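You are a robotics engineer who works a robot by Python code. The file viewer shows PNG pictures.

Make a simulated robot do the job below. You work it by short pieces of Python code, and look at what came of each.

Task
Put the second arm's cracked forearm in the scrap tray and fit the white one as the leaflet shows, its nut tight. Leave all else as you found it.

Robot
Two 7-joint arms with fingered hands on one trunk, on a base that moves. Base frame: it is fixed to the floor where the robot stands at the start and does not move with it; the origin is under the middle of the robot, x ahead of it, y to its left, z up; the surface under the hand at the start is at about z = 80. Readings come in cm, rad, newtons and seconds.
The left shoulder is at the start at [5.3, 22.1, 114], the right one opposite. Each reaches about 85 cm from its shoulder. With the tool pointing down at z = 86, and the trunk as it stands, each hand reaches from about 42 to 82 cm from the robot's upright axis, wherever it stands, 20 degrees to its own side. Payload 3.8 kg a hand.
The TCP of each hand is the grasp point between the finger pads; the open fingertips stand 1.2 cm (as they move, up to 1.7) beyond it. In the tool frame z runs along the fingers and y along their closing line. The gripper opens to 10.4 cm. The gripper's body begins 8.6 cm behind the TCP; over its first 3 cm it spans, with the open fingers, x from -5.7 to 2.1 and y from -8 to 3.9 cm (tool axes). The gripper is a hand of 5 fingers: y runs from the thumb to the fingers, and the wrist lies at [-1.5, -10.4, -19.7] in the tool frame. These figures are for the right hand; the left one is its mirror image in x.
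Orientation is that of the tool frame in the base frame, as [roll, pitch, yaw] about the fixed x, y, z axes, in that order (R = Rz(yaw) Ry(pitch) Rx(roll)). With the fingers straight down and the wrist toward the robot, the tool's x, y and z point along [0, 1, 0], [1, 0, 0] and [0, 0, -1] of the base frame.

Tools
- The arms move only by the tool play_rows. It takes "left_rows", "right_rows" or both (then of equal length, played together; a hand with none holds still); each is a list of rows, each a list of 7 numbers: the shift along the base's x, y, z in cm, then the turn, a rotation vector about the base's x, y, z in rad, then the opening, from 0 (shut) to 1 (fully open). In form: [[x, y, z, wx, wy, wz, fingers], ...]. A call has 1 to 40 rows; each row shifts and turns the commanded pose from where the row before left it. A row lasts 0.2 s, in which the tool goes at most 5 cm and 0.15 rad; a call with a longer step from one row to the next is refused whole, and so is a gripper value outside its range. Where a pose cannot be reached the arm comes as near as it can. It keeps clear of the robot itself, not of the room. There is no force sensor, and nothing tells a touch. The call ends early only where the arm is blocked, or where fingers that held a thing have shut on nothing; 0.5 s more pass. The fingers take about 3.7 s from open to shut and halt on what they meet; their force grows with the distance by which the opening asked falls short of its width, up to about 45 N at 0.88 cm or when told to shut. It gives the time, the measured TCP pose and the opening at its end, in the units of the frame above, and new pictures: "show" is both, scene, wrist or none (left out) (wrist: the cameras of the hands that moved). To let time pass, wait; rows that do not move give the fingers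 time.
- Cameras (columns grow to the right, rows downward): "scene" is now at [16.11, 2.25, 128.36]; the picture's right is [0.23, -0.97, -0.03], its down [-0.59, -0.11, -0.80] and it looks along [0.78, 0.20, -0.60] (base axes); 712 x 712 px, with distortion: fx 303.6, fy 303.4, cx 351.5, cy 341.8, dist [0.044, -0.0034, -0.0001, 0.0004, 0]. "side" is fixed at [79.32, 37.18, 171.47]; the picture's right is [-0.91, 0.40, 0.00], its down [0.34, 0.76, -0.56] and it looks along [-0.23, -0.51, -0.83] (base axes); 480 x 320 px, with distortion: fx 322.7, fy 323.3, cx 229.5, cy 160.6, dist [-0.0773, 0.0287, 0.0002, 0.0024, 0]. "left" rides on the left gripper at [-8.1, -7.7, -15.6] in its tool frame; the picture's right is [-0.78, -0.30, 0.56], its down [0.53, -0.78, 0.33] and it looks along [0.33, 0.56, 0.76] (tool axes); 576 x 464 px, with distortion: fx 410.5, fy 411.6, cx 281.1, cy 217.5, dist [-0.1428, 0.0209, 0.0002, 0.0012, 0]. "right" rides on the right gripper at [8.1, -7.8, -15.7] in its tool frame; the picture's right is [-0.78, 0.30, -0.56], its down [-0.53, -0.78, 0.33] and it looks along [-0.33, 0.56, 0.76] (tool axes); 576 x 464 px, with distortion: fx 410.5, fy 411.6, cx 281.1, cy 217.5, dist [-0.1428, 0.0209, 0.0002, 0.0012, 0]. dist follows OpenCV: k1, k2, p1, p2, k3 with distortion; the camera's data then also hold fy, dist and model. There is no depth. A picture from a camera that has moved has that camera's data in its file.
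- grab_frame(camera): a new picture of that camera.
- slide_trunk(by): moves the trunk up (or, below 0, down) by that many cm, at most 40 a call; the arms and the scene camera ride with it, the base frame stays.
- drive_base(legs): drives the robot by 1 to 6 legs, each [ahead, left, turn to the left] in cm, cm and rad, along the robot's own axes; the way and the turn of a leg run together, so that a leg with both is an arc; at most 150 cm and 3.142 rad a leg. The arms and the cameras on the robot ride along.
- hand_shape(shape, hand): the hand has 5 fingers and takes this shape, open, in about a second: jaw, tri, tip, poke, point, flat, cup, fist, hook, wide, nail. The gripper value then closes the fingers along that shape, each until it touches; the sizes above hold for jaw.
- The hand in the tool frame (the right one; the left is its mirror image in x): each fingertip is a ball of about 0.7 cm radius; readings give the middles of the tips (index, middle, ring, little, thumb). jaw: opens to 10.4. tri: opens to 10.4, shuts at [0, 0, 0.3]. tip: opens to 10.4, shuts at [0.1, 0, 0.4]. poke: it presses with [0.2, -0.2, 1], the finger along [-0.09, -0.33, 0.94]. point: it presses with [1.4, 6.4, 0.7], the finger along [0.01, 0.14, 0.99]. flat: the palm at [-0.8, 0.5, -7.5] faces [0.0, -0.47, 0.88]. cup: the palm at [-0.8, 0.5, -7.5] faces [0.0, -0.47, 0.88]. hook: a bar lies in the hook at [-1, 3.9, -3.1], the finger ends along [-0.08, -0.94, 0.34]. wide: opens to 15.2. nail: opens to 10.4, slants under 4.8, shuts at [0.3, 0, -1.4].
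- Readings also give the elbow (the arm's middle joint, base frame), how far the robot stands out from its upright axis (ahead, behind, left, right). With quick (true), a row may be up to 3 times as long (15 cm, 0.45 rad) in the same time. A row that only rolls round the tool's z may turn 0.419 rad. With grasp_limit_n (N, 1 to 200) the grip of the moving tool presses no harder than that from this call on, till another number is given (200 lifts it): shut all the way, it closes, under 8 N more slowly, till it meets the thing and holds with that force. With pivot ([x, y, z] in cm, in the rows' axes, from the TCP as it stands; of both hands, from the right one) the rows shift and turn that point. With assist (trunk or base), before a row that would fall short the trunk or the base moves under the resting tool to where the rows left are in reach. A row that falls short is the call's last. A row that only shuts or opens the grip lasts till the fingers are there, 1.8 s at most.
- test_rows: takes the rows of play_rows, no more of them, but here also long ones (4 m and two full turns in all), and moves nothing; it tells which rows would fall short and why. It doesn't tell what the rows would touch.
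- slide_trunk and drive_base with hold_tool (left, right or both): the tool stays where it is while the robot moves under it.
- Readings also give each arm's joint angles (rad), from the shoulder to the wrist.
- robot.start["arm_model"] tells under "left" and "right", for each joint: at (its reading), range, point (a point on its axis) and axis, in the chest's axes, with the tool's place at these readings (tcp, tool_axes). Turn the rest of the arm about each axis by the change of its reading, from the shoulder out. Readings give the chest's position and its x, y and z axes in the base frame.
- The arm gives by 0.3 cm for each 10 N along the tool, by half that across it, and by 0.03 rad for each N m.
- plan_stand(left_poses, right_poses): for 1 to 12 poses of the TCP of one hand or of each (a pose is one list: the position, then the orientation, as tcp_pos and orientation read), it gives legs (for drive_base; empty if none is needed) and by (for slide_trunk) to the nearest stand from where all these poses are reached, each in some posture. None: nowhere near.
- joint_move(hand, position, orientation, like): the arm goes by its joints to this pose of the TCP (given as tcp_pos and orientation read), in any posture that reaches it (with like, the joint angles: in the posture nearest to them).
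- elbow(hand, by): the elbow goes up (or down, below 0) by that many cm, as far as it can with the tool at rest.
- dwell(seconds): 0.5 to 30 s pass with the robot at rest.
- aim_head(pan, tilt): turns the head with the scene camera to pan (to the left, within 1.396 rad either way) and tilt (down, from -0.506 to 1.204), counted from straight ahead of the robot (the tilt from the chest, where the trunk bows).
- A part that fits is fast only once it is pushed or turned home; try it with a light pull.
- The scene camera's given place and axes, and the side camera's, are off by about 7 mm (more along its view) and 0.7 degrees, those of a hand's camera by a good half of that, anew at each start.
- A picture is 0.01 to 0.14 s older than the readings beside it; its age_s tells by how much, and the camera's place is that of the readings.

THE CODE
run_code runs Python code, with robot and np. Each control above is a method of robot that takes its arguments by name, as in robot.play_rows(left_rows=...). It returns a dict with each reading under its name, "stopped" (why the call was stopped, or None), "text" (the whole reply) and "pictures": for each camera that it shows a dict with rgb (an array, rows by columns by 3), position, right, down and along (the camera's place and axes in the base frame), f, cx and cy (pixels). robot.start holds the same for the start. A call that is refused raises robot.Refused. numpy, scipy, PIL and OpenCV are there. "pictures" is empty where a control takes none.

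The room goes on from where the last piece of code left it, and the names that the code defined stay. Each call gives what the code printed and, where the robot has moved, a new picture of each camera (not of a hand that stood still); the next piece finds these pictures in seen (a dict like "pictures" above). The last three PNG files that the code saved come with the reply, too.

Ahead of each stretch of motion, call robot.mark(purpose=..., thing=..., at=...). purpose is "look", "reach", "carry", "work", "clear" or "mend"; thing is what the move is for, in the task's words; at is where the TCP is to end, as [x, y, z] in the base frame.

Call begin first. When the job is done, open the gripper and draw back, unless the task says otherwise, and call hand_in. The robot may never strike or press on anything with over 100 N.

Request:
begin()

```text
The code runs in /workdir/runs/start0.
time: 0.0
left_tcp_pos: [47.75, 25.08, 103.96]
left_orientation: [3.141, 0.0, 1.571]
left_opening: 10.38
left_shape: jaw
left_fingertips: [[-0.57, 5.87, 0.34], [1.14, 5.92, 0.4], [2.81, 5.95, 0.01], [4.32, 5.73, -1.91], [-0.01, -5.79, 0.18]]
left_joint angles: [0.82, 0.654, -0.127, 2.194, 0.733, -2.005, 0.503]
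left_elbow: [22.24, 39.95, 97.56]
right_tcp_pos: [52.26, -21.19, 112.68]
right_orientation: [-3.141, 0.0, 1.571]
right_opening: 10.35
right_shape: jaw
right_fingertips: [[0.61, 5.78, 0.29], [-1.06, 5.88, 0.45], [-2.84, 5.88, -0.01], [-4.27, 5.72, -1.92], [0.0, -5.9, 0.22]]
right_joint angles: [1.593, 0.908, -0.855, 1.904, -1.977, 1.765, -2.351]
right_elbow: [25.02, -43.87, 113.7]
trunk travel left (down, up): [-21.9, 23.8]
robot x, y, heading: [-0.07, -0.23, 0.002]
stands out: [59.8, 31.6, 47.2, 51.6]
chest position: [1.41, 0.0, 114.64]
chest axes: [[0.9889, 0.0, -0.1485], [0.0, 1.0, 0.0], [0.1485, 0.0, 0.9889]]
head pan, tilt: [0.23, 0.496]
at 0 s; pictures: scene, right, left, side
```

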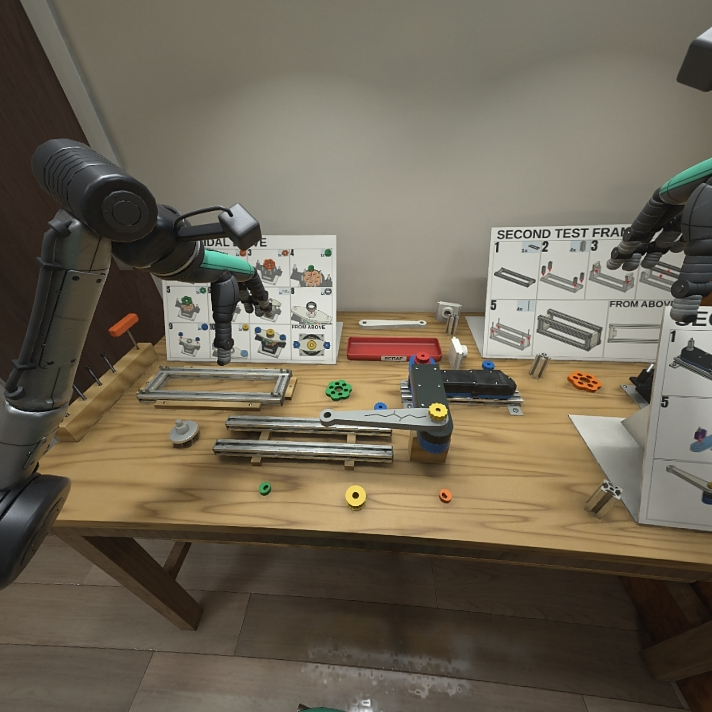

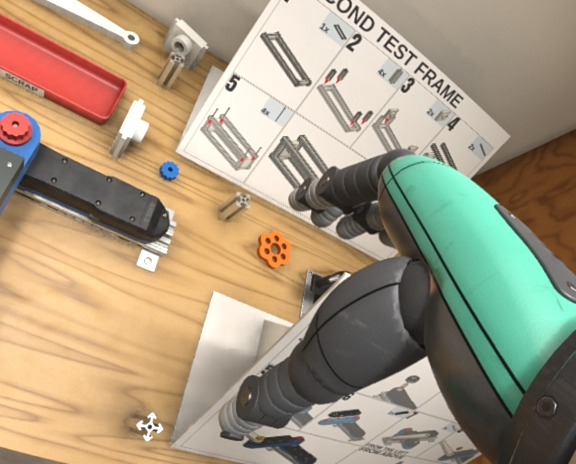

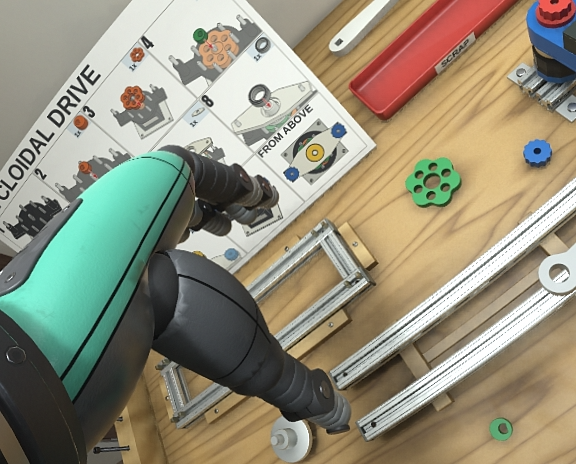

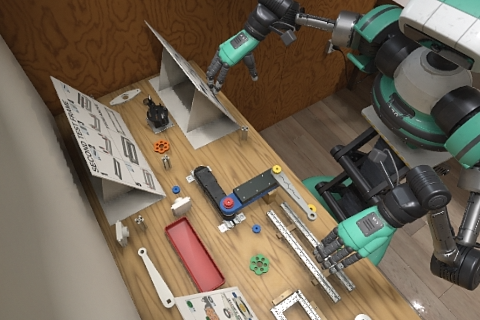

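```python
import cv2, os
from PIL import Image
print(os.getcwd())
print(robot.start.keys())
P=robot.start['pictures']
for k,v in P.items():
    print(k,{a:(b if a!='rgb' else b.shape) for a,b in v.items()})
def crop(img,box,s,name):
    x0,y0,x1,y1=box
    im=Image.fromarray(np.asarray(img).astype(np.uint8)).crop(box).resize((int((x1-x0)*s),int((y1-y0)*s)),Image.LANCZOS)
    im.save(name)
crop(P['scene']['rgb'],(300,290,560,520),4,'a.png')
crop(P['right']['rgb'],(170,290,500,464),3.5,'b.png')
crop(P['side']['rgb'],(120,130,360,320),4,'c.png')
print(robot.start['arm_model'])
```

```text
/workdir/runs/start0
dict_keys(['stopped', 'text', 'time', 'left_tcp_pos', 'left_orientation', 'left_opening', 'left_shape', 'left_fingertips', 'left_joint angles', 'left_elbow', 'right_tcp_pos', 'right_orientation', 'right_opening', 'right_shape', 'right_fingertips', 'right_joint angles', 'right_elbow', 'trunk travel left (down, up)', 'robot x, y, heading', 'stands out', 'chest position', 'chest axes', 'head pan, tilt', 'pictures', 'arm_model'])
scene {'position': array([ 16.11,   2.25, 128.36]), 'right': array([ 0.2265, -0.9734, -0.034 ]), 'down': array([-0.5885, -0.1089, -0.8012]), 'along': array([ 0.7761,  0.2015, -0.5975]), 'f': 303.6, 'cx': 351.5, 'cy': 341.8, 'fy': 303.4, 'dist': array([ 0.044 , -0.0034, -0.0001,  0.0004,  0.    ]), 'model': 'radial', 'age_s': 0.019, 'rgb': (712, 712, 3)}
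right {'position': array([ 44.42, -12.94, 128.44]), 'right': array([ 0.2961, -0.777 ,  0.5554]), 'down': array([-0.7778, -0.5337, -0.332 ]), 'along': array([ 0.5543, -0.3337, -0.7625]), 'f': 410.5, 'cx': 281.1, 'cy': 217.5, 'fy': 411.6, 'dist': array([-0.1428,  0.0209,  0.0002,  0.0012,  0.    ]), 'model': 'radial', 'age_s': 0.04, 'rgb': (464, 576, 3)}
left {'position': array([ 39.97,  16.93, 119.61]), 'right': array([-0.2967, -0.7761, -0.5564]), 'down': array([-0.777,  0.535, -0.332]), 'along': array([ 0.5553,  0.3338, -0.7618]), 'f': 410.5, 'cx': 281.1, 'cy': 217.5, 'fy': 411.6, 'dist': array([-0.1428,  0.0209,  0.0002,  0.0012,  0.    ]), 'model': 'radial', 'age_s': 0.019, 'rgb': (464, 576, 3)}
side {'position': array([ 79.32,  37.18, 171.47]), 'right': array([-0.9147,  0.404 ,  0.    ]), 'down': array([ 0.335 ,  0.7584, -0.5591]), 'along': array([-0.2259, -0.5114, -0.8291]), 'f': 322.7, 'cx': 229.5, 'cy': 160.6, 'fy': 323.3, 'dist': array([-0.0773,  0.0287,  0.0002,  0.0024,  0.    ]), 'model': 'radial', 'age_s': 0.12, 'rgb': (320, 480, 3)}
{'left': {'at': [0.81996, 0.65415, -0.12689, 2.1944, 0.73251, -2.00608, 0.503], 'range': [[-1.15192, 2.96706], [-0.40143, 2.56563], [-2.56563, 2.56563], [0.03491, 2.51327], [-2.86234, 2.86234], [-2.00713, 2.00713], [-3.00197, 3.00197]], 'point': [[3.97, 15.21, 0.02], [3.97, 22.11, 0.02], [9.05, 27.44, -4.72], [23.08, 39.58, -13.79], [28.43, 36.28, -4.88], [34.14, 26.54, 14.35], [38.06, 26.54, 10.5]], 'axis': [[0.0, -1.0, 0.0], [0.6821, 0.0, 0.7313], [-0.5803, -0.6085, 0.5413], [0.3551, -0.7872, -0.5042], [-0.2561, 0.4369, -0.8623], [-0.3372, -0.8764, -0.3439], [-0.7135, -0.0004, 0.7007]], 'slides': [False, False, False, False, False, False, False], 'tcp': [47.39, 25.05, -3.61], 'tool_axes': [[-0.0006, 1.0, -0.0001], [0.989, 0.0006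, 0.1481], [0.1481, 0.0, -0.989]]}, 'right': {'at': [1.59296, 0.9074, -0.85556, 1.9045, -1.97693, 1.76453, -2.35113], 'range': [[-1.15192, 2.96706], [-0.40143, 2.56563], [-2.56563, 2.56563], [0.03491, 2.51327], [-2.86234, 2.86234], [-2.00713, 2.00713], [-3.00197, 3.00197]], 'point': [[3.97, -15.21, 0.02], [3.97, -22.11, 0.02], [9.36, -29.01, 0.14], [23.66, -43.74, 2.4], [29.58, -38.18, 9.68], [37.3, -22.63, 23.67], [41.23, -22.63, 19.82]], 'axis': [[0.0, -1.0, 0.0], [0.0224, 0.0, -0.9997], [0.6156, -0.7879, 0.0138], [-0.5335, -0.4038, 0.7432], [0.3464, 0.6973, 0.6275], [-0.4981, 0.7036, -0.5068], [0.7133, 0.0002, -0.7008]], 'slides': [False, False, False, False, False, False, False], 'tcp': [50.55, -21.12, 5.71], 'tool_axes': [[0.0, 1.0, 0.0002], [0.989, 0.0, 0.1479], [0.1479, 0.0002, -0.989]]}}
at 0 s; pictures: a.png, b.png, c.png
```

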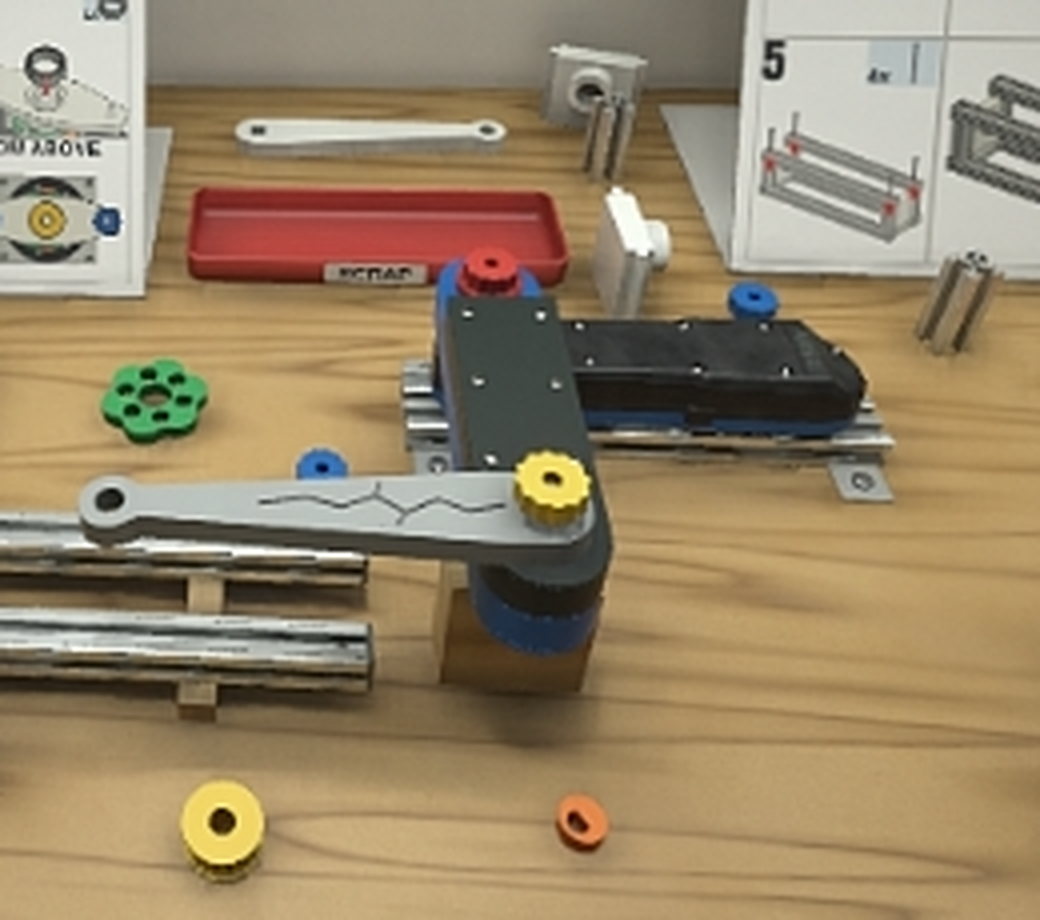

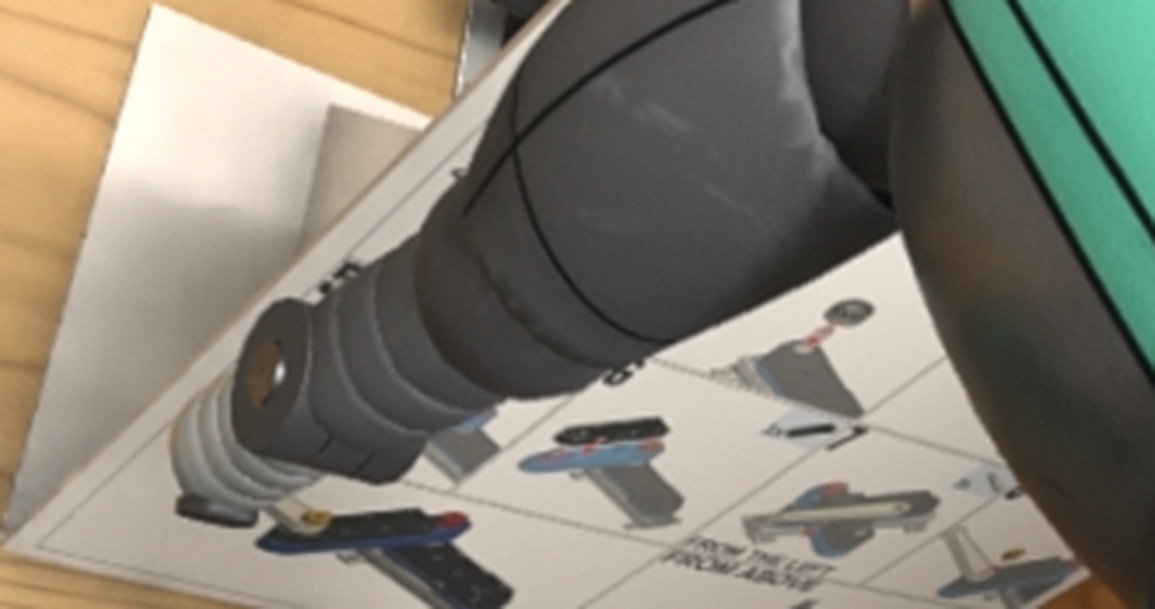

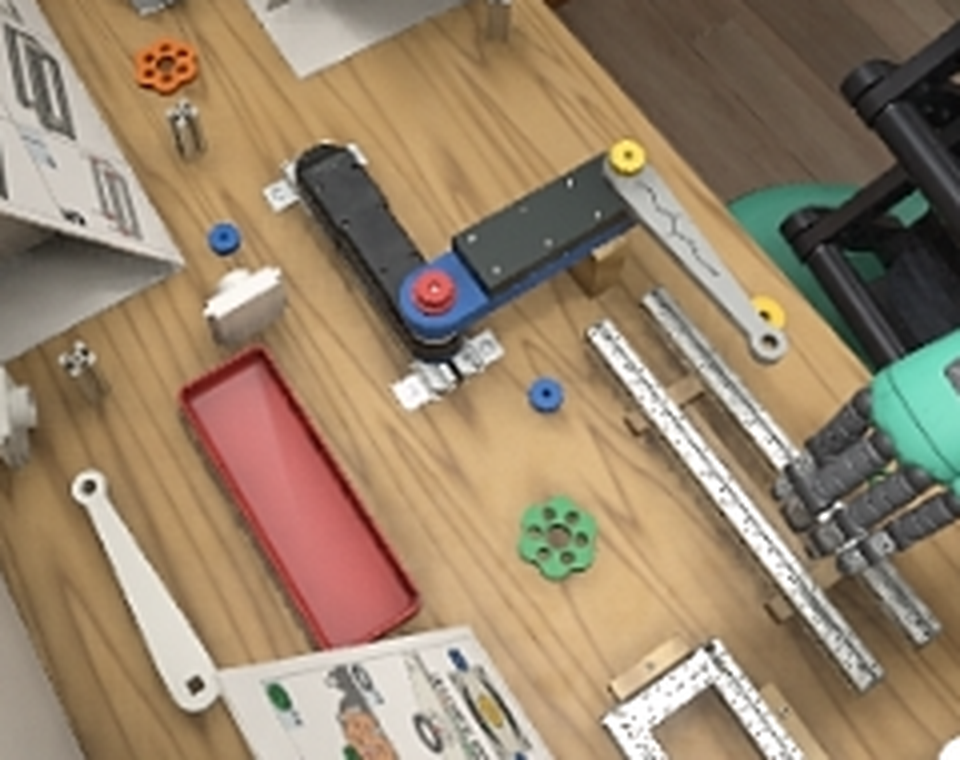

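```python
S0=P
robot.mark(purpose="look",thing="leaflet of the second arm",at=[52.26,-21.19,112.68])
r=robot.aim_head(pan=-0.65,tilt=0.55)
print(r['text'])
S1=r['pictures']['scene']
print({a:(b if a!='rgb' else b.shape) for a,b in S1.items()})
crop(S1['rgb'],(230,200,560,530),3.5,'a.png')
```

```text
time: 1.6
left_tcp_pos: [47.74, 25.08, 103.96]
left_orientation: [3.141, 0.0, 1.571]
left_opening: 10.38
left_shape: jaw
left_fingertips: [[-0.57, 5.87, 0.34], [1.14, 5.92, 0.4], [2.81, 5.95, 0.01], [4.32, 5.73, -1.91], [-0.01, -5.79, 0.18]]
left_joint angles: [0.82, 0.654, -0.127, 2.194, 0.733, -2.005, 0.503]
left_elbow: [22.24, 39.95, 97.56]
right_tcp_pos: [52.25, -21.19, 112.68]
right_orientation: [-3.141, 0.0, 1.571]
right_opening: 10.35
right_shape: jaw
right_fingertips: [[0.61, 5.78, 0.29], [-1.06, 5.88, 0.45], [-2.84, 5.88, -0.01], [-4.27, 5.72, -1.92], [0.0, -5.9, 0.22]]
right_joint angles: [1.593, 0.908, -0.855, 1.904, -1.977, 1.765, -2.351]
right_elbow: [25.02, -43.87, 113.7]
trunk travel left (down, up): [-21.9, 23.8]
robot x, y, heading: [-0.07, -0.23, 0.002]
stands out: [59.8, 31.6, 47.2, 51.6]
chest position: [1.41, 0.0, 114.64]
chest axes: [[0.9889, 0.0, -0.1485], [0.0, 1.0, 0.0], [0.1485, 0.0, 0.9889]]
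head pan, tilt: [-0.649, 0.548]
{'position': array([ 14.2 ,  -5.85, 128.13]), 'right': array([-0.5974, -0.7969,  0.0897]), 'down': array([-0.5377,  0.315 , -0.7821]), 'along': array([ 0.595 , -0.5154, -0.6167]), 'f': 303.6, 'cx': 351.5, 'cy': 341.8, 'fy': 303.4, 'dist': array([ 0.044 , -0.0034, -0.0001,  0.0004,  0.    ]), 'model': 'radial', 'age_s': 0.041, 'rgb': (712, 712, 3)}
at 2 s; pictures: scene, side, a.png
```

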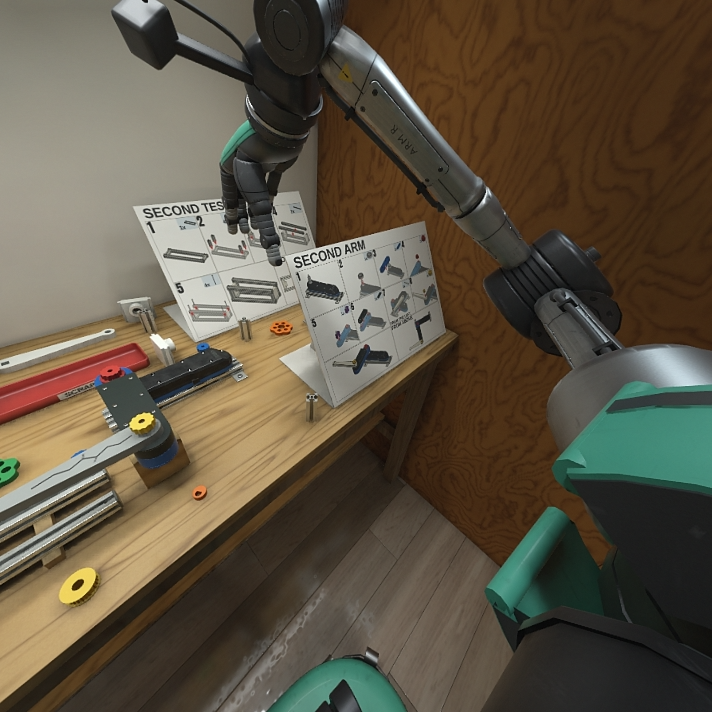

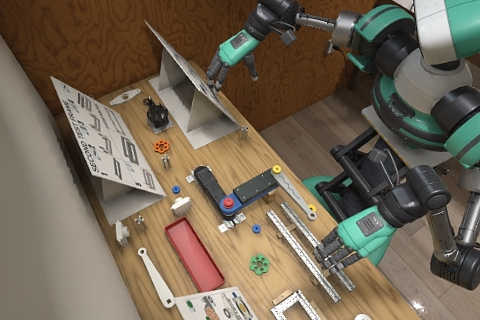

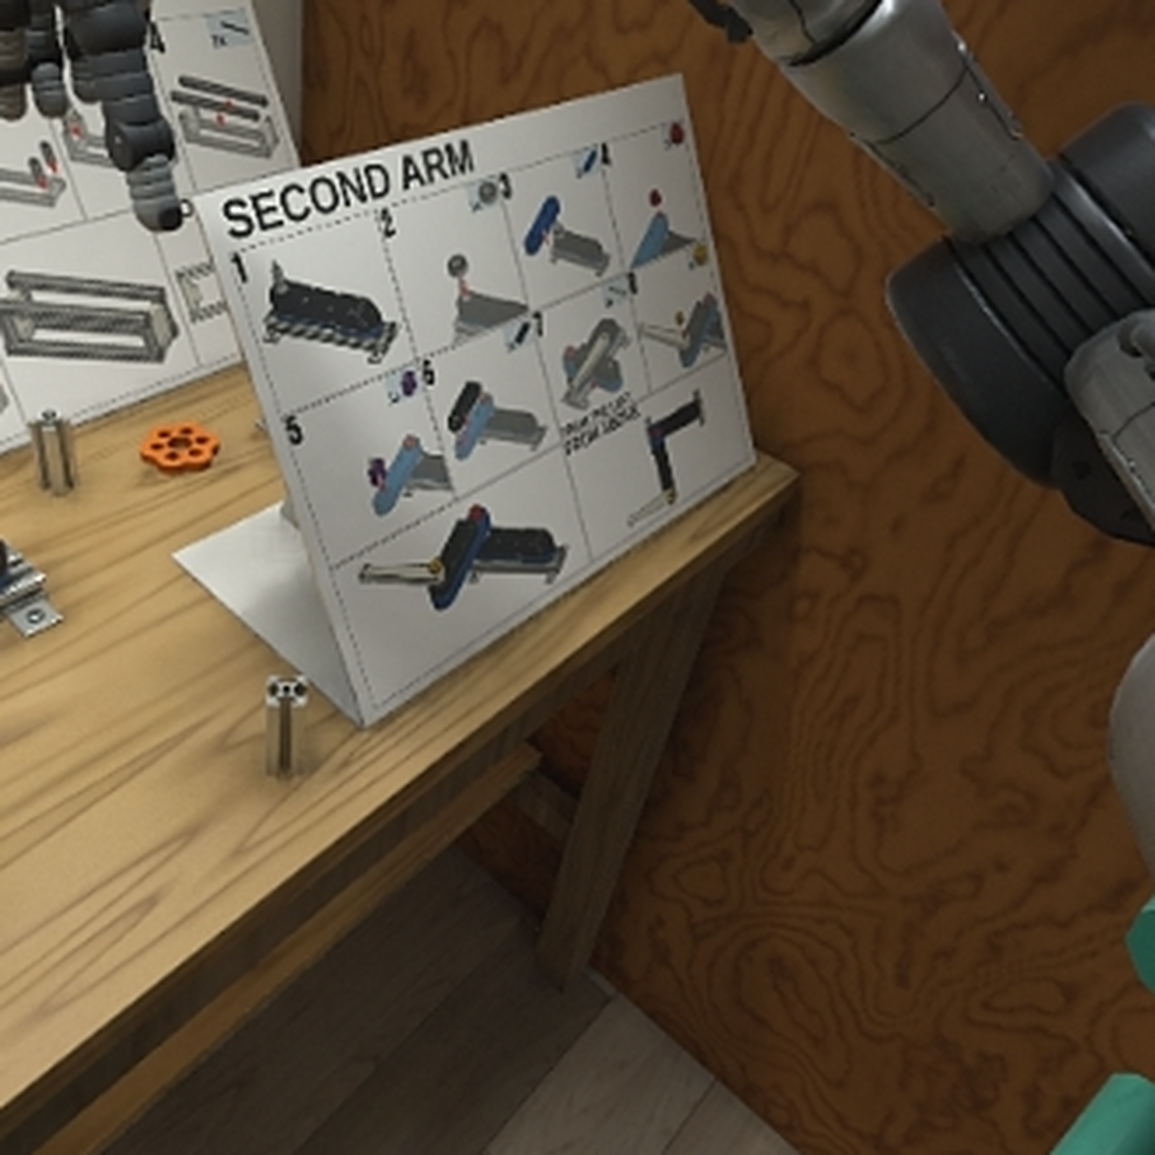

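```python
from scipy.spatial.transform import Rotation as Rot
def Kof(c): return np.array([[c['f'],0,c['cx']],[0,c['fy'],c['cy']],[0,0,1.]])
def Rof(c):
    R=np.stack([c['right'],c['down'],c['along']],1).astype(float)
    u,s,vt=np.linalg.svd(R); return u@vt
def ray(c,uv):
    p=cv2.undistortPointsIter(np.array(uv,float).reshape(-1,1,2),Kof(c),np.array(c['dist'],float),None,None,(cv2.TERM_CRITERIA_COUNT|cv2.TERM_CRITERIA_EPS,50,1e-9)).reshape(-1,2)
    d=np.c_[p,np.ones(len(p))]@Rof(c).T
    d/=np.linalg.norm(d,axis=1,keepdims=True)
    return d[0] if np.ndim(uv)==1 else d
def onz(c,uv,z):
    d=ray(c,uv); o=np.array(c['position'],float)
    t=(z-o[2])/d[...,2]
    return o+d*(t[...,None] if d.ndim>1 else t)
def proj(c,X):
    X=np.array(X,float); one=X.ndim==1
    Xc=(X.reshape(-1,3)-c['position'])@Rof(c)
    uv=cv2.projectPoints(Xc,np.zeros(3),np.zeros(3),Kof(c),np.array(c['dist'],float))[0].reshape(-1,2)
    return uv[0] if one else uv
def tri(obs):
    A=np.zeros((3,3));b=np.zeros(3)
    for c,uv in obs:
        d=ray(c,uv);M=np.eye(3)-np.outer(d,d);A+=M;b+=M@c['position']
    X=np.linalg.solve(A,b)
    return X,[np.round(proj(c,X)-np.array(uv),1) for c,uv in obs]
def avg(cam,n=6):
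    fs=[]
    for i in range(n):
        r=robot.grab_frame(camera=cam); c=r['pictures'][cam]; fs.append(c['rgb'].astype(float))
    c=dict(c); c['rgb']=np.clip(np.mean(fs,0)+0.5,0,255).astype(np.uint8); return c
np.set_printoptions(precision=2,suppress=True,linewidth=150)
S1=avg('scene',8)
# leaflet corners in px
cs=np.array([[197,192],[681,74],[755,463],[364,726]])/3.5+[230,200]-0.5
bl=onz(S1,cs[3],80); br=onz(S1,cs[2],80); print(bl,br)
und=cv2.undistortPoints(cs.reshape(-1,1,2),Kof(S1),S1['dist'],P=Kof(S1)).reshape(-1,2)
W,H=1400,1000
Hm=cv2.getPerspectiveTransform(np.float32([[0,0],[W,0],[W,H],[0,H]]),np.float32(cs))
im=cv2.warpPerspective(S1['rgb'],Hm,(W,H),flags=cv2.INTER_LANCZOS4|cv2.WARP_INVERSE_MAP)
Image.fromarray(im).save('a.png')
SD=avg('side',8)
crop(SD['rgb'],(180,150,330,260),7,'b.png')
crop(S1['rgb'],(0,320,260,540),4.5,'c.png')
```

```text
[ 45.6  -30.28  80.  ] [ 50.86 -71.68  80.  ]
at 2 s; pictures: a.png, b.png, c.png
```

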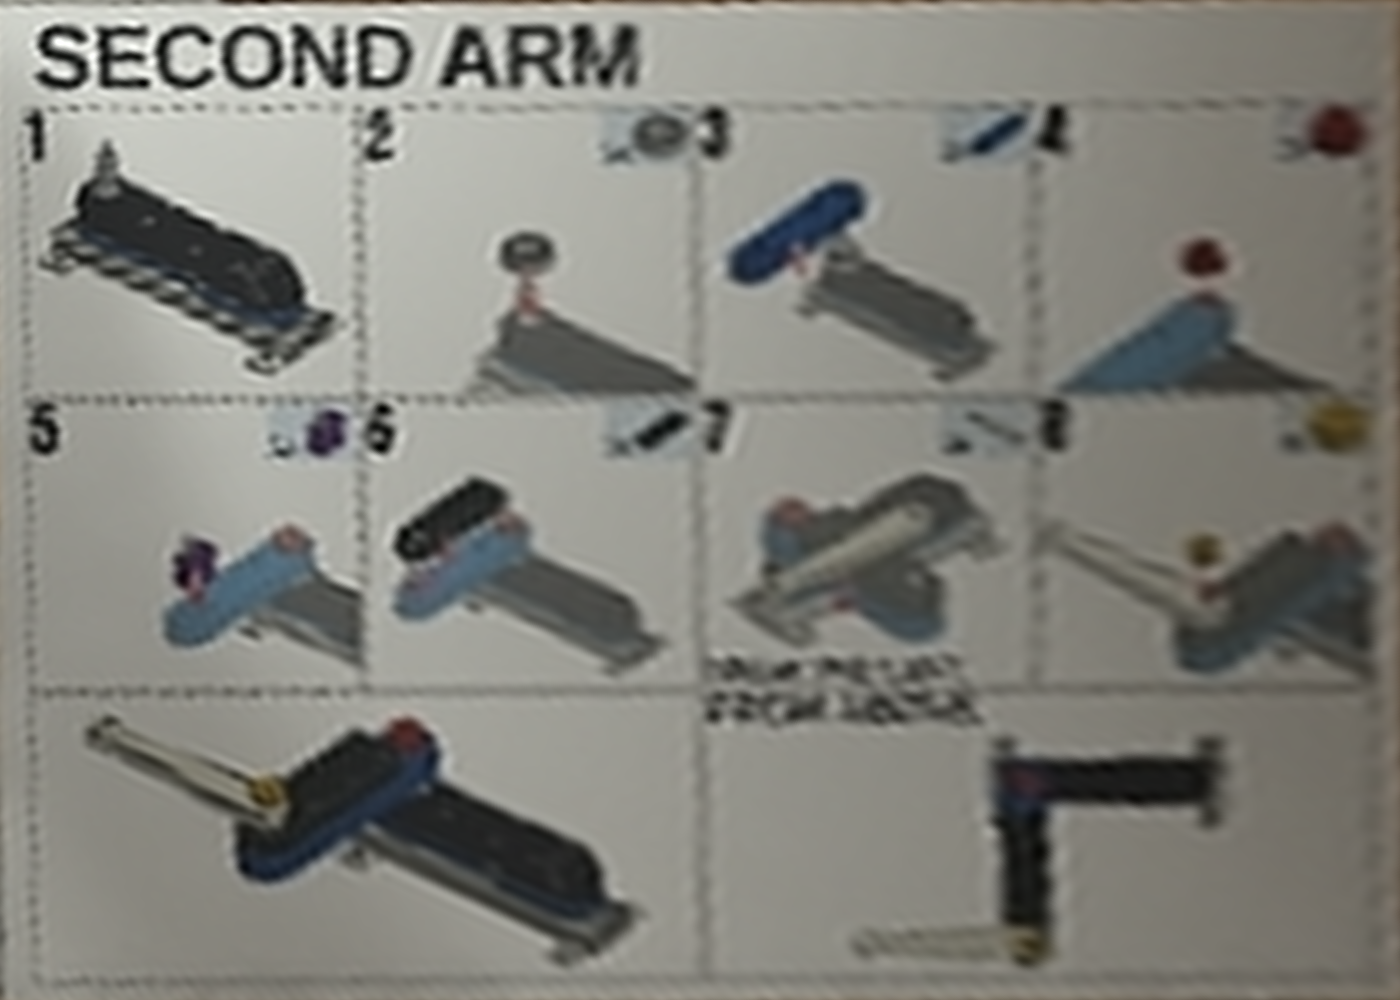

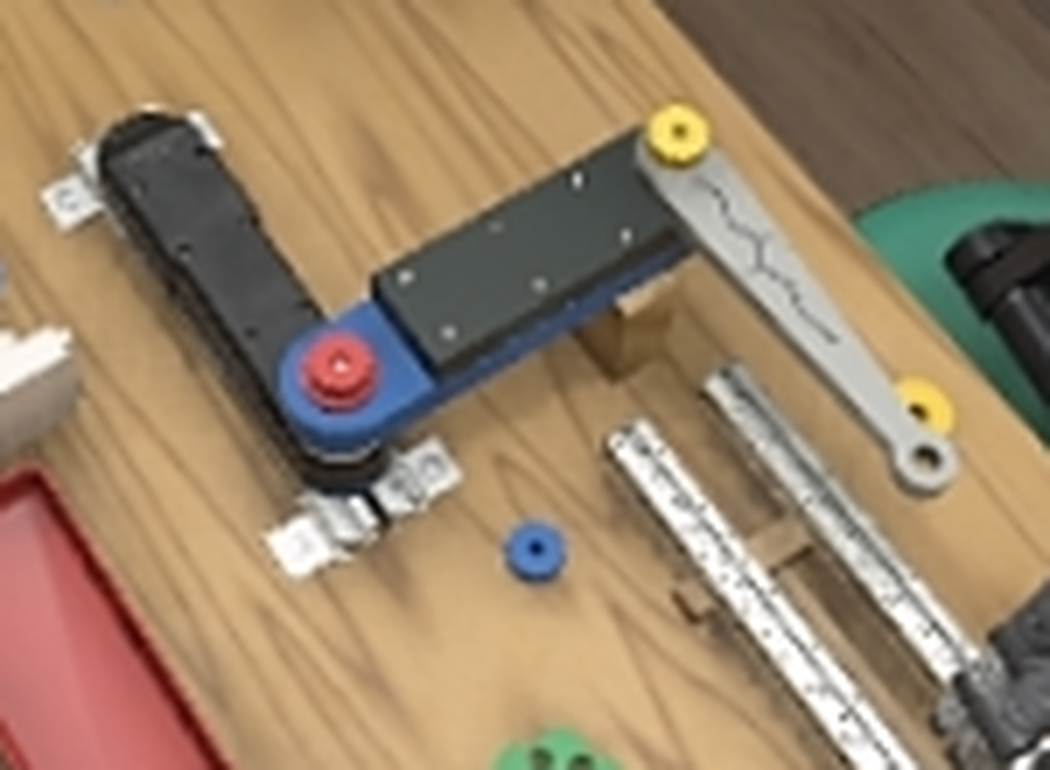

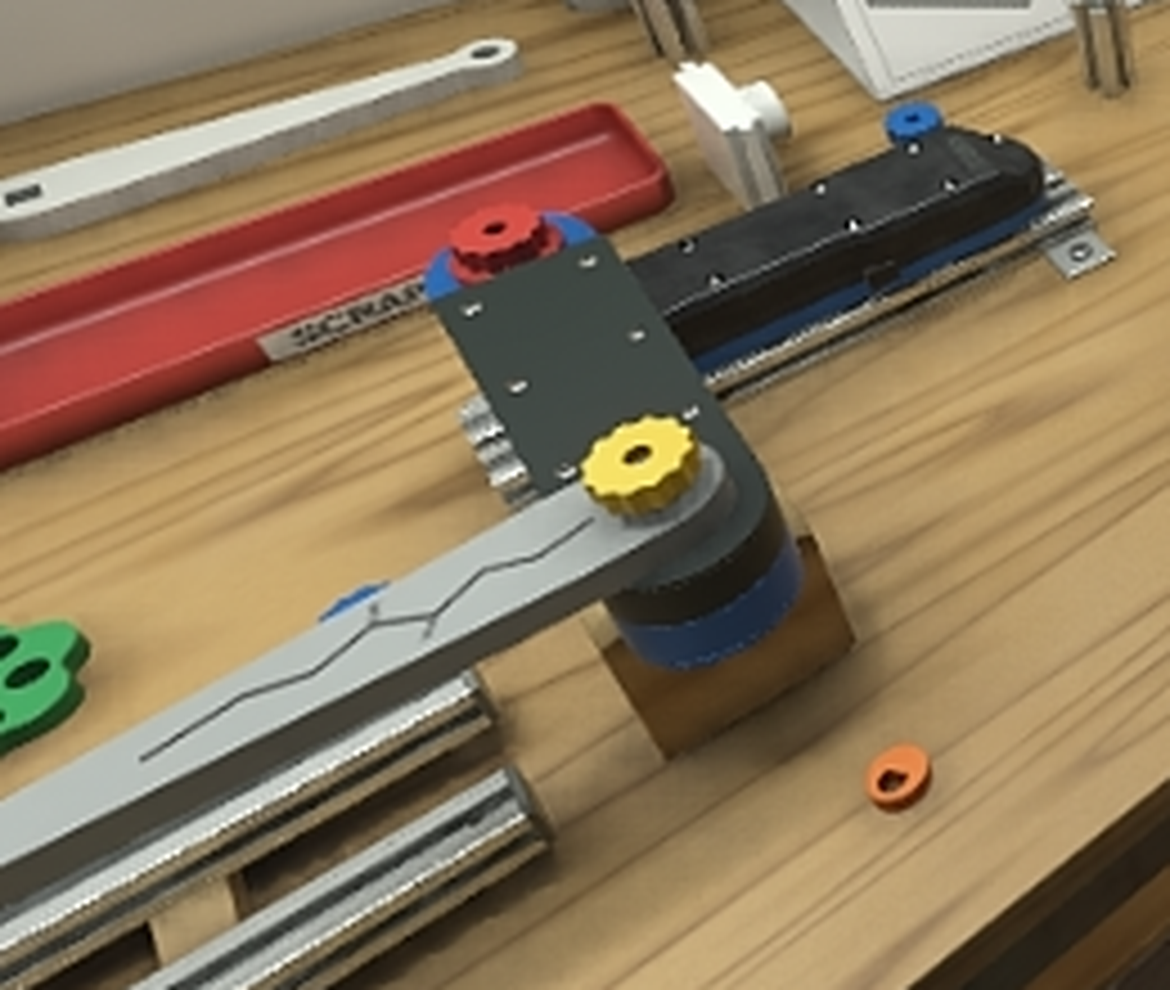

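```python
L0=avg('left',6); R0=avg('right',6)
def cc(p,box0,s): return np.array(p)/s+np.array(box0)-0.5
s0=lambda p:(S0['scene'],cc(p,(300,290),4))
s1=lambda p:(S1,cc(p,(0,320),4.5))
sd=lambda p:(SD,cc(p,(180,150),7))
sd4=lambda p:(SD,cc(p,(120,130),4))
print('nut top',tri([s0((552,479)),s1((637,455)),sd((679,131))]))
print('red top',tri([s0((491,263)),s1((494,229)),sd((340,364)),(R0,(16,126))]))
print('cr tip',tri([s0((109,499)),sd((927,459))]))
print('white sq',tri([s0((258,130)),s1((23,196)),sd4((196,687))]))
print('white tip',tri([s0((487,130)),s1((486,51)),sd4((89,486)),(R0,(132,38))]))
print('blue',tri([s0((753,297)),s1((913,119)),sd4((224,237)),(R0,(170,170))]))
print('blue2',tri([s0((321,466)),sd((536,548)),(L0,(537,151))]))
print('green',tri([s0((154,394)),sd4((558,536)),(L0,(432,181))]))
crop(L0['rgb'],(316,0,576,320),3.5,'a.png')
crop(R0['rgb'],(0,0,260,280),4,'b.png')
```

```text
nut top (array([47.13, -2.07, 94.56]), [array([ 1.1, -2.1]), array([ 2.8, -0.1]), array([1.1, 1.1])])
red top (array([63.36,  0.01, 90.8 ]), [array([ 2.8, -0.3]), array([6.3, 0.4]), array([-0.1,  0.8]), array([-9.2, -7.8])])
cr tip (array([44.58, 13.6 , 92.38]), [array([ 2.3, -0.6]), array([1.1, 0.8])])
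white sq (array([87.32, 16.55, 81.62]), [array([ 0.9, -1.4]), array([2.9, 0.3]), array([1.5, 1.6])])
white tip (array([90.43,  0.28, 81.23]), [array([ 2.8, -0.7]), array([5.2, 0.6]), array([0.3, 1.3]), array([-6.4, -6. ])])
blue (array([ 74.91, -15.1 ,  81.44]), [array([ 2.7, -0.6]), array([3.7, 0.1]), array([0.4, 0.8]), array([-5.3, -5.3])])
blue2 (array([57.25,  7.25, 81.68]), [array([ 2., -1.]), array([1. , 1.2]), array([1. , 0.6])])
green (array([60.99, 16.83, 81.06]), [array([ 2.4, -0.7]), array([1.2, 0.9]), array([-0.8,  1.1])])
at 2 s; pictures: a.png, b.png
```

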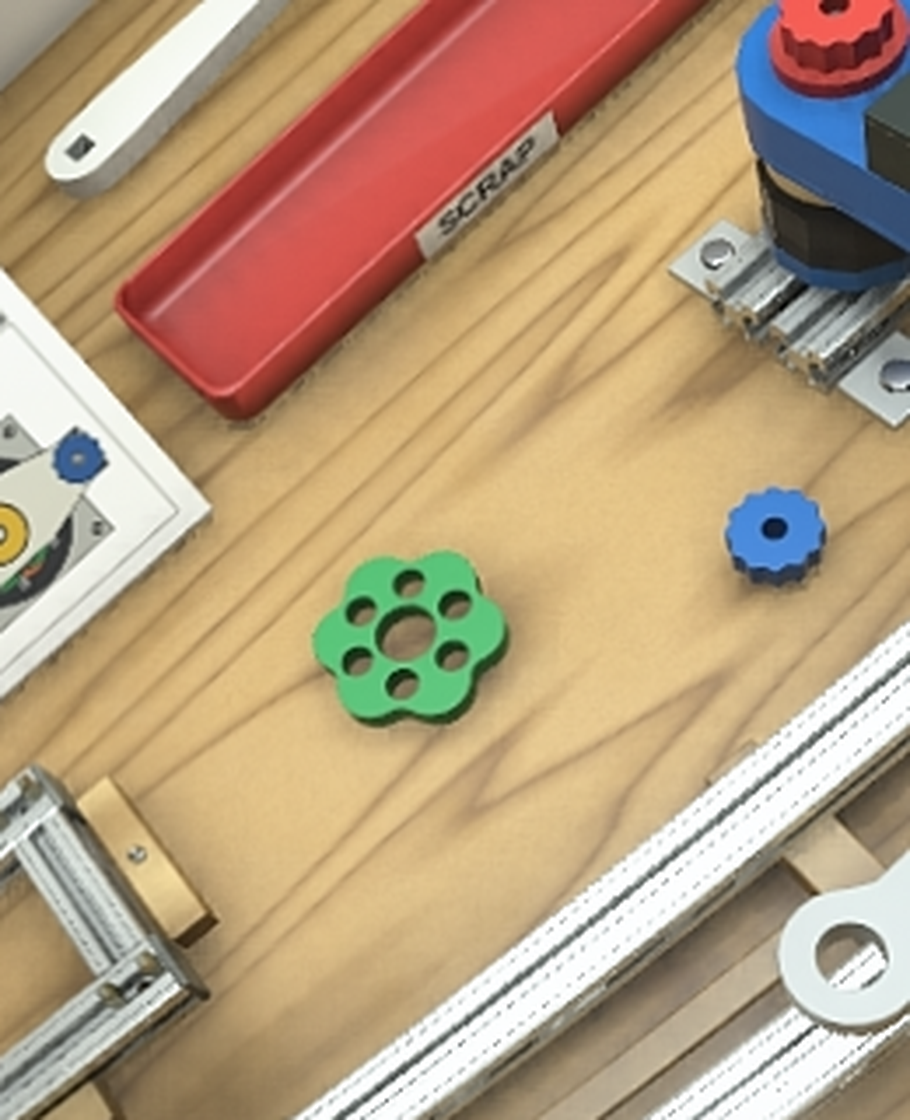

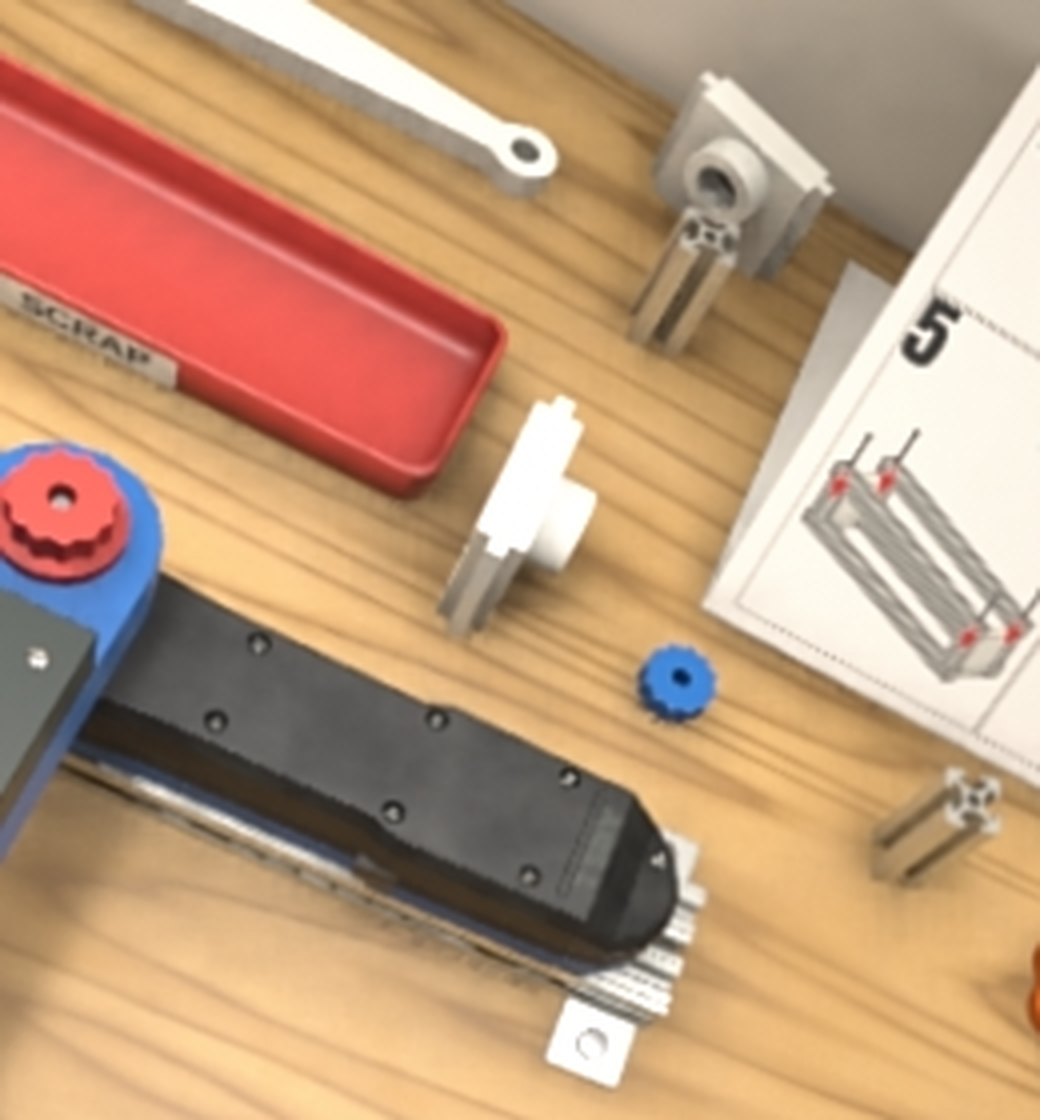

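```python
from scipy.optimize import least_squares
AM=robot.start['arm_model']
def rodr(a,t):
    K=np.array([[0,-a[2],a[1]],[a[2],0,-a[0]],[-a[1],a[0],0]]); return np.eye(3)+np.sin(t)*K+(1-np.cos(t))*K@K
MD={h:dict(at=np.array(AM[h]['at']),rng=np.array(AM[h]['range']),pt=np.array(AM[h]['point']),ax=np.array([np.array(a)/np.linalg.norm(a) for a in AM[h]['axis']]),tcp=np.array(AM[h]['tcp']),R=np.array(AM[h]['tool_axes']).T) for h in AM}
CH=[np.array(robot.start['chest position']),np.array(robot.start['chest axes']).T]
def fk(h,q,ch=None,full=False):
    ch=ch or CH; m=MD[h]; R=ch[1].copy(); t=ch[0].copy(); pts=[];axs=[]
    for i in range(7):
        pts.append(R@m['pt'][i]+t); axs.append(R@m['ax'][i])
        Ri=rodr(m['ax'][i],q[i]-m['at'][i]); t=t+R@(m['pt'][i]-Ri@m['pt'][i]); R=R@Ri
    p=R@m['tcp']+t; Rt=R@m['R']
    return (p,Rt,np.array(pts),np.array(axs)) if full else (p,Rt)
def ik(h,p,R,q0,ch=None,it=120,marg=0.02):
    m=MD[h]; q=np.array(q0,float); lo=m['rng'][:,0]+marg; hi=m['rng'][:,1]-marg; q=np.clip(q,lo,hi)
    for k in range(it):
        pp,RR,pts,axs=fk(h,q,ch,True)
        e=np.r_[(p-pp)/30,Rot.from_matrix(R@RR.T).as_rotvec()]
        if np.linalg.norm(e)<1e-3: return q,0
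        J=np.r_[np.cross(axs,pp-pts).T/30,axs.T]
        w=np.ones(7)
        for _ in range(3):
            Jw=J*w; dq=w*(Jw.T@np.linalg.solve(Jw@Jw.T+0.002*np.eye(6),e))
            bad=((q<=lo+1e-9)&(dq<0))|((q>=hi-1e-9)&(dq>0))
            if not bad.any(): break
            w[bad]=0
        dq*=min(1,0.4/np.abs(dq).max()); q=np.clip(q+dq,lo,hi)
    return q,np.linalg.norm(e)
RD=np.array([[0,1,0],[1,0,0],[0,0,-1.]])
def Ryaw(a): return rodr([0,0,1],a)@RD
Q0={h:np.array(robot.start[h+'_joint angles']) for h in AM}
for h in AM: print(fk(h,Q0[h],full=True)[2],fk(h,Q0[h])[0])
def yawrange(h,p,ch=None,Rt=np.eye(3),y0=None):
    y0=(0.6 if h=='right' else -0.6) if y0 is None else y0
    q,e=ik(h,np.array(p),Ryaw(y0)@Rt,Q0[h],ch)
    if e>0.005: return None
    out=[]
    for s in(-1,1):
        qq=q;a=y0
        while abs(a-y0)<5:
            q2,e=ik(h,np.array(p),Ryaw(a+s*0.1)@Rt,qq,ch,it=60)
            if e>0.005:break
            qq=q2;a+=s*0.1
        out.append(round(a,2))
    return out
for dx in(0,5,10):
  for dz in(-10,0,10,20):
    ch=[CH[0]+[dx,0,dz],CH[1]]
    print(dx,dz,'R nut',yawrange('right',[47,-2,94],ch),'L arm',yawrange('left',[46,5,92],ch),'R arm',yawrange('right',[46,5,92],ch),'L white',yawrange('left',[88.5,10,81.5],ch,y0=0),'R white',yawrange('right',[88.5,10,81.5],ch,y0=0.3))
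```

```text
[[  5.34  15.21 114.07]
 [  5.34  22.11 114.07]
 [  9.66  27.44 108.63]
 [ 22.19  39.58  97.57]
 [ 28.81  36.28 105.59]
 [ 37.31  26.54 123.76]
 [ 40.62  26.54 119.37]] [ 47.76  25.03 104.03]
[[  5.34 -15.21 114.07]
 [  5.34 -22.11 114.07]
 [ 10.68 -29.01 113.39]
 [ 25.15 -43.75 113.5 ]
 [ 32.09 -38.2  119.83]
 [ 41.81 -22.67 132.53]
 [ 45.13 -22.67 128.14]] [ 52.25 -21.17 112.8 ]
0 -10 R nut [-4.4, 1.0] L arm [-3.9, 2.2] R arm [-2.3, 1.1] L white None R white None
0 0 R nut [-4.4, 1.0] L arm [-4.1, 2.1] R arm [-4.4, 1.1] L white None R white None
0 10 R nut [-4.4, 1.1] L arm [-4.1, 1.1] R arm [-4.4, 1.2] L white None R white None
0 20 R nut [-4.4, 1.1] L arm [-3.9, 1.5] R arm [-2.0, 1.2] L white None R white None
5 -10 R nut [-4.4, 1.1] L arm [-4.2, 2.2] R arm [-4.4, 1.2] L white None R white None
5 0 R nut [-4.4, 1.1] L arm [-4.3, 1.4] R arm [-4.4, 1.2] L white None R white None
5 10 R nut [-4.4, 1.2] L arm [-4.3, 1.1] R arm [-4.4, 1.3] L white None R white None
5 20 R nut [-4.4, 1.3] L arm [-4.2, 1.5] R arm [-4.4, 1.5] L white None R white None
10 -10 R nut [-4.4, 1.2] L arm [-4.4, 2.1] R arm [-4.4, 1.3] L white None R white None
10 0 R nut [-4.4, 1.2] L arm None R arm [-4.4, 1.3] L white None R white None
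10 10 R nut [-4.4, 1.3] L arm [-4.6, 1.1] R arm [-4.4, 1.4] L white None R white None
10 20 R nut [-4.4, 1.4] L arm [-4.5, 1.5] R arm [-4.4, 1.7] L white None R white None
at 2 s; pictures: none, as the robot has not moved
```

```python
def rpy(R): return [float(x) for x in Rot.from_matrix(R).as_euler('xyz')]
def pose(p,R): return [float(x) for x in p]+rpy(R)
for yaw in (0.19,0.19-np.pi):
  for tilt in (0,0.3):
    R=Ryaw(yaw)@rodr([1,0,0],-tilt)
    for h in('left','right'):
        r=robot.plan_stand(**{h+'_poses':[pose([88.5,10,81.5],R)]}); print(h,yaw,tilt,R[:,2],r['text'])
for a in (1.0,1.5,-1.5,-2.5,-3.5):
    r=robot.test_rows(right_rows=[[-5.2,19,-10,0,0,0,1],[0,0,-8.5,0,0,0,1]]+[[0,0,0,0,0,a/10,1]]*10); print(a,r['text'])
for a in (-1.5,-3.2,1.5,3.2):
    r=robot.test_rows(left_rows=[[-2,-19,0,0,0,0,1],[0,0,-12,0,0,0,1]]+[[0,0,0,0,0,a/10,1]]*10); print(a,r['text'])
print(r.keys())
```

```text
left 0.19 0 [ 0.  0. -1.] legs: [[22.5, 0.0, 0.0]]
by: -10.0
right 0.19 0 [ 0.  0. -1.] legs: [[22.5, 15.0, 0.0]]
by: -10.0
left 0.19 0.3 [ 0.29  0.06 -0.96] legs: [[15.0, -7.5, 0.0]]
by: -10.0
right 0.19 0.3 [ 0.29  0.06 -0.96] legs: [[22.5, 7.5, 0.0]]
by: -10.0
left -2.951592653589793 0 [ 0.  0. -1.] legs: [[22.5, -7.5, 0.0], [0.0, 0.0, -0.524]]
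by: -10.0
right -2.951592653589793 0 [ 0.  0. -1.] legs: [[22.5, -7.5, 0.0], [0.0, 0.0, 1.047]]
by: -10.0
left -2.951592653589793 0.3 [-0.29 -0.06 -0.96] legs: None
by: None
right -2.951592653589793 0.3 [-0.29 -0.06 -0.96] legs: None
by: None
1.0 every row is in reach
right fingertips at the last pose, as now bent (base frame): [[49.6, 3.1, 93.9], [51.1, 2.2, 93.8], [52.5, 1.3, 94.2], [53.7, 0.4, 96.1], [43.8, -7.1, 94.0]]
1.5 right hand would fall short: row 10, 11, 12 (row 10: joint 7 at its end (1 is at the shoulder); short by 0.1 cm and 0.14 rad; another posture of the arm reaches the last pose; with assist the robot looks for a place from which the rows are in reach)
right fingertips at the last pose, as now bent (base frame): [[46.8, 3.7, 93.9], [48.5, 3.7, 93.8], [50.2, 3.6, 94.2], [51.7, 3.3, 96.1], [46.5, -8.0, 94.0]]
-1.5 every row is in reach
right fingertips at the last pose, as now bent (base frame): [[48.0, -7.9, 93.9], [46.3, -8.1, 93.8], [44.6, -8.2, 94.2], [43.1, -8.1, 96.1], [46.5, 3.8, 94.0]]
-2.5 every row is in reach
right fingertips at the last pose, as now bent (base frame): [[42.7, -6.1, 93.9], [41.6, -4.8, 93.8], [40.6, -3.4, 94.2], [39.8, -2.1, 96.1], [51.7, 1.4, 94.0]]
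-3.5 every row is in reach
right fingertips at the last pose, as now bent (base frame): [[41.3, -0.7, 93.9], [41.8, 1.0, 93.8], [42.4, 2.6, 94.2], [43.1, 3.9, 96.1], [52.5, -4.2, 94.0]]
-1.5 every row is in reach
left fingertips at the last pose, as now bent (base frame): [[45.5, 0.2, 91.7], [47.2, 0.2, 91.6], [48.9, 0.3, 92.0], [50.4, 0.7, 93.9], [45.2, 11.9, 91.8]]
-3.2 every row is in reach
left fingertips at the last pose, as now bent (base frame): [[39.9, 7.0, 91.7], [39.7, 5.3, 91.6], [39.5, 3.6, 92.0], [39.7, 2.1, 93.9], [51.6, 5.7, 91.8]]
1.5 every row is in reach
left fingertips at the last pose, as now bent (base frame): [[46.7, 11.8, 91.7], [45.0, 12.0, 91.6], [43.3, 12.2, 92.0], [41.8, 12.0, 93.9], [45.2, 0.2, 91.8]]
3.2 left hand would fall short: row 10, 11, 12 (row 10: joint 3, 7 at its end (1 is at the shoulder); short by 0.2 cm and 0.332 rad; another posture of the arm reaches the last pose; with assist the robot looks for a place from which the rows are in reach)
left fingertips at the last pose, as now bent (base frame): [[39.8, 6.3, 91.7], [39.8, 4.6, 91.6], [39.8, 2.9, 92.0], [40.2, 1.4, 93.9], [51.6, 6.4, 91.8]]
dict_keys(['stopped', 'text', 'left hand would fall short', 'left fingertips at the last pose, as now bent (base frame)', 'pictures'])
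at 2 s; pictures: scene, side
```

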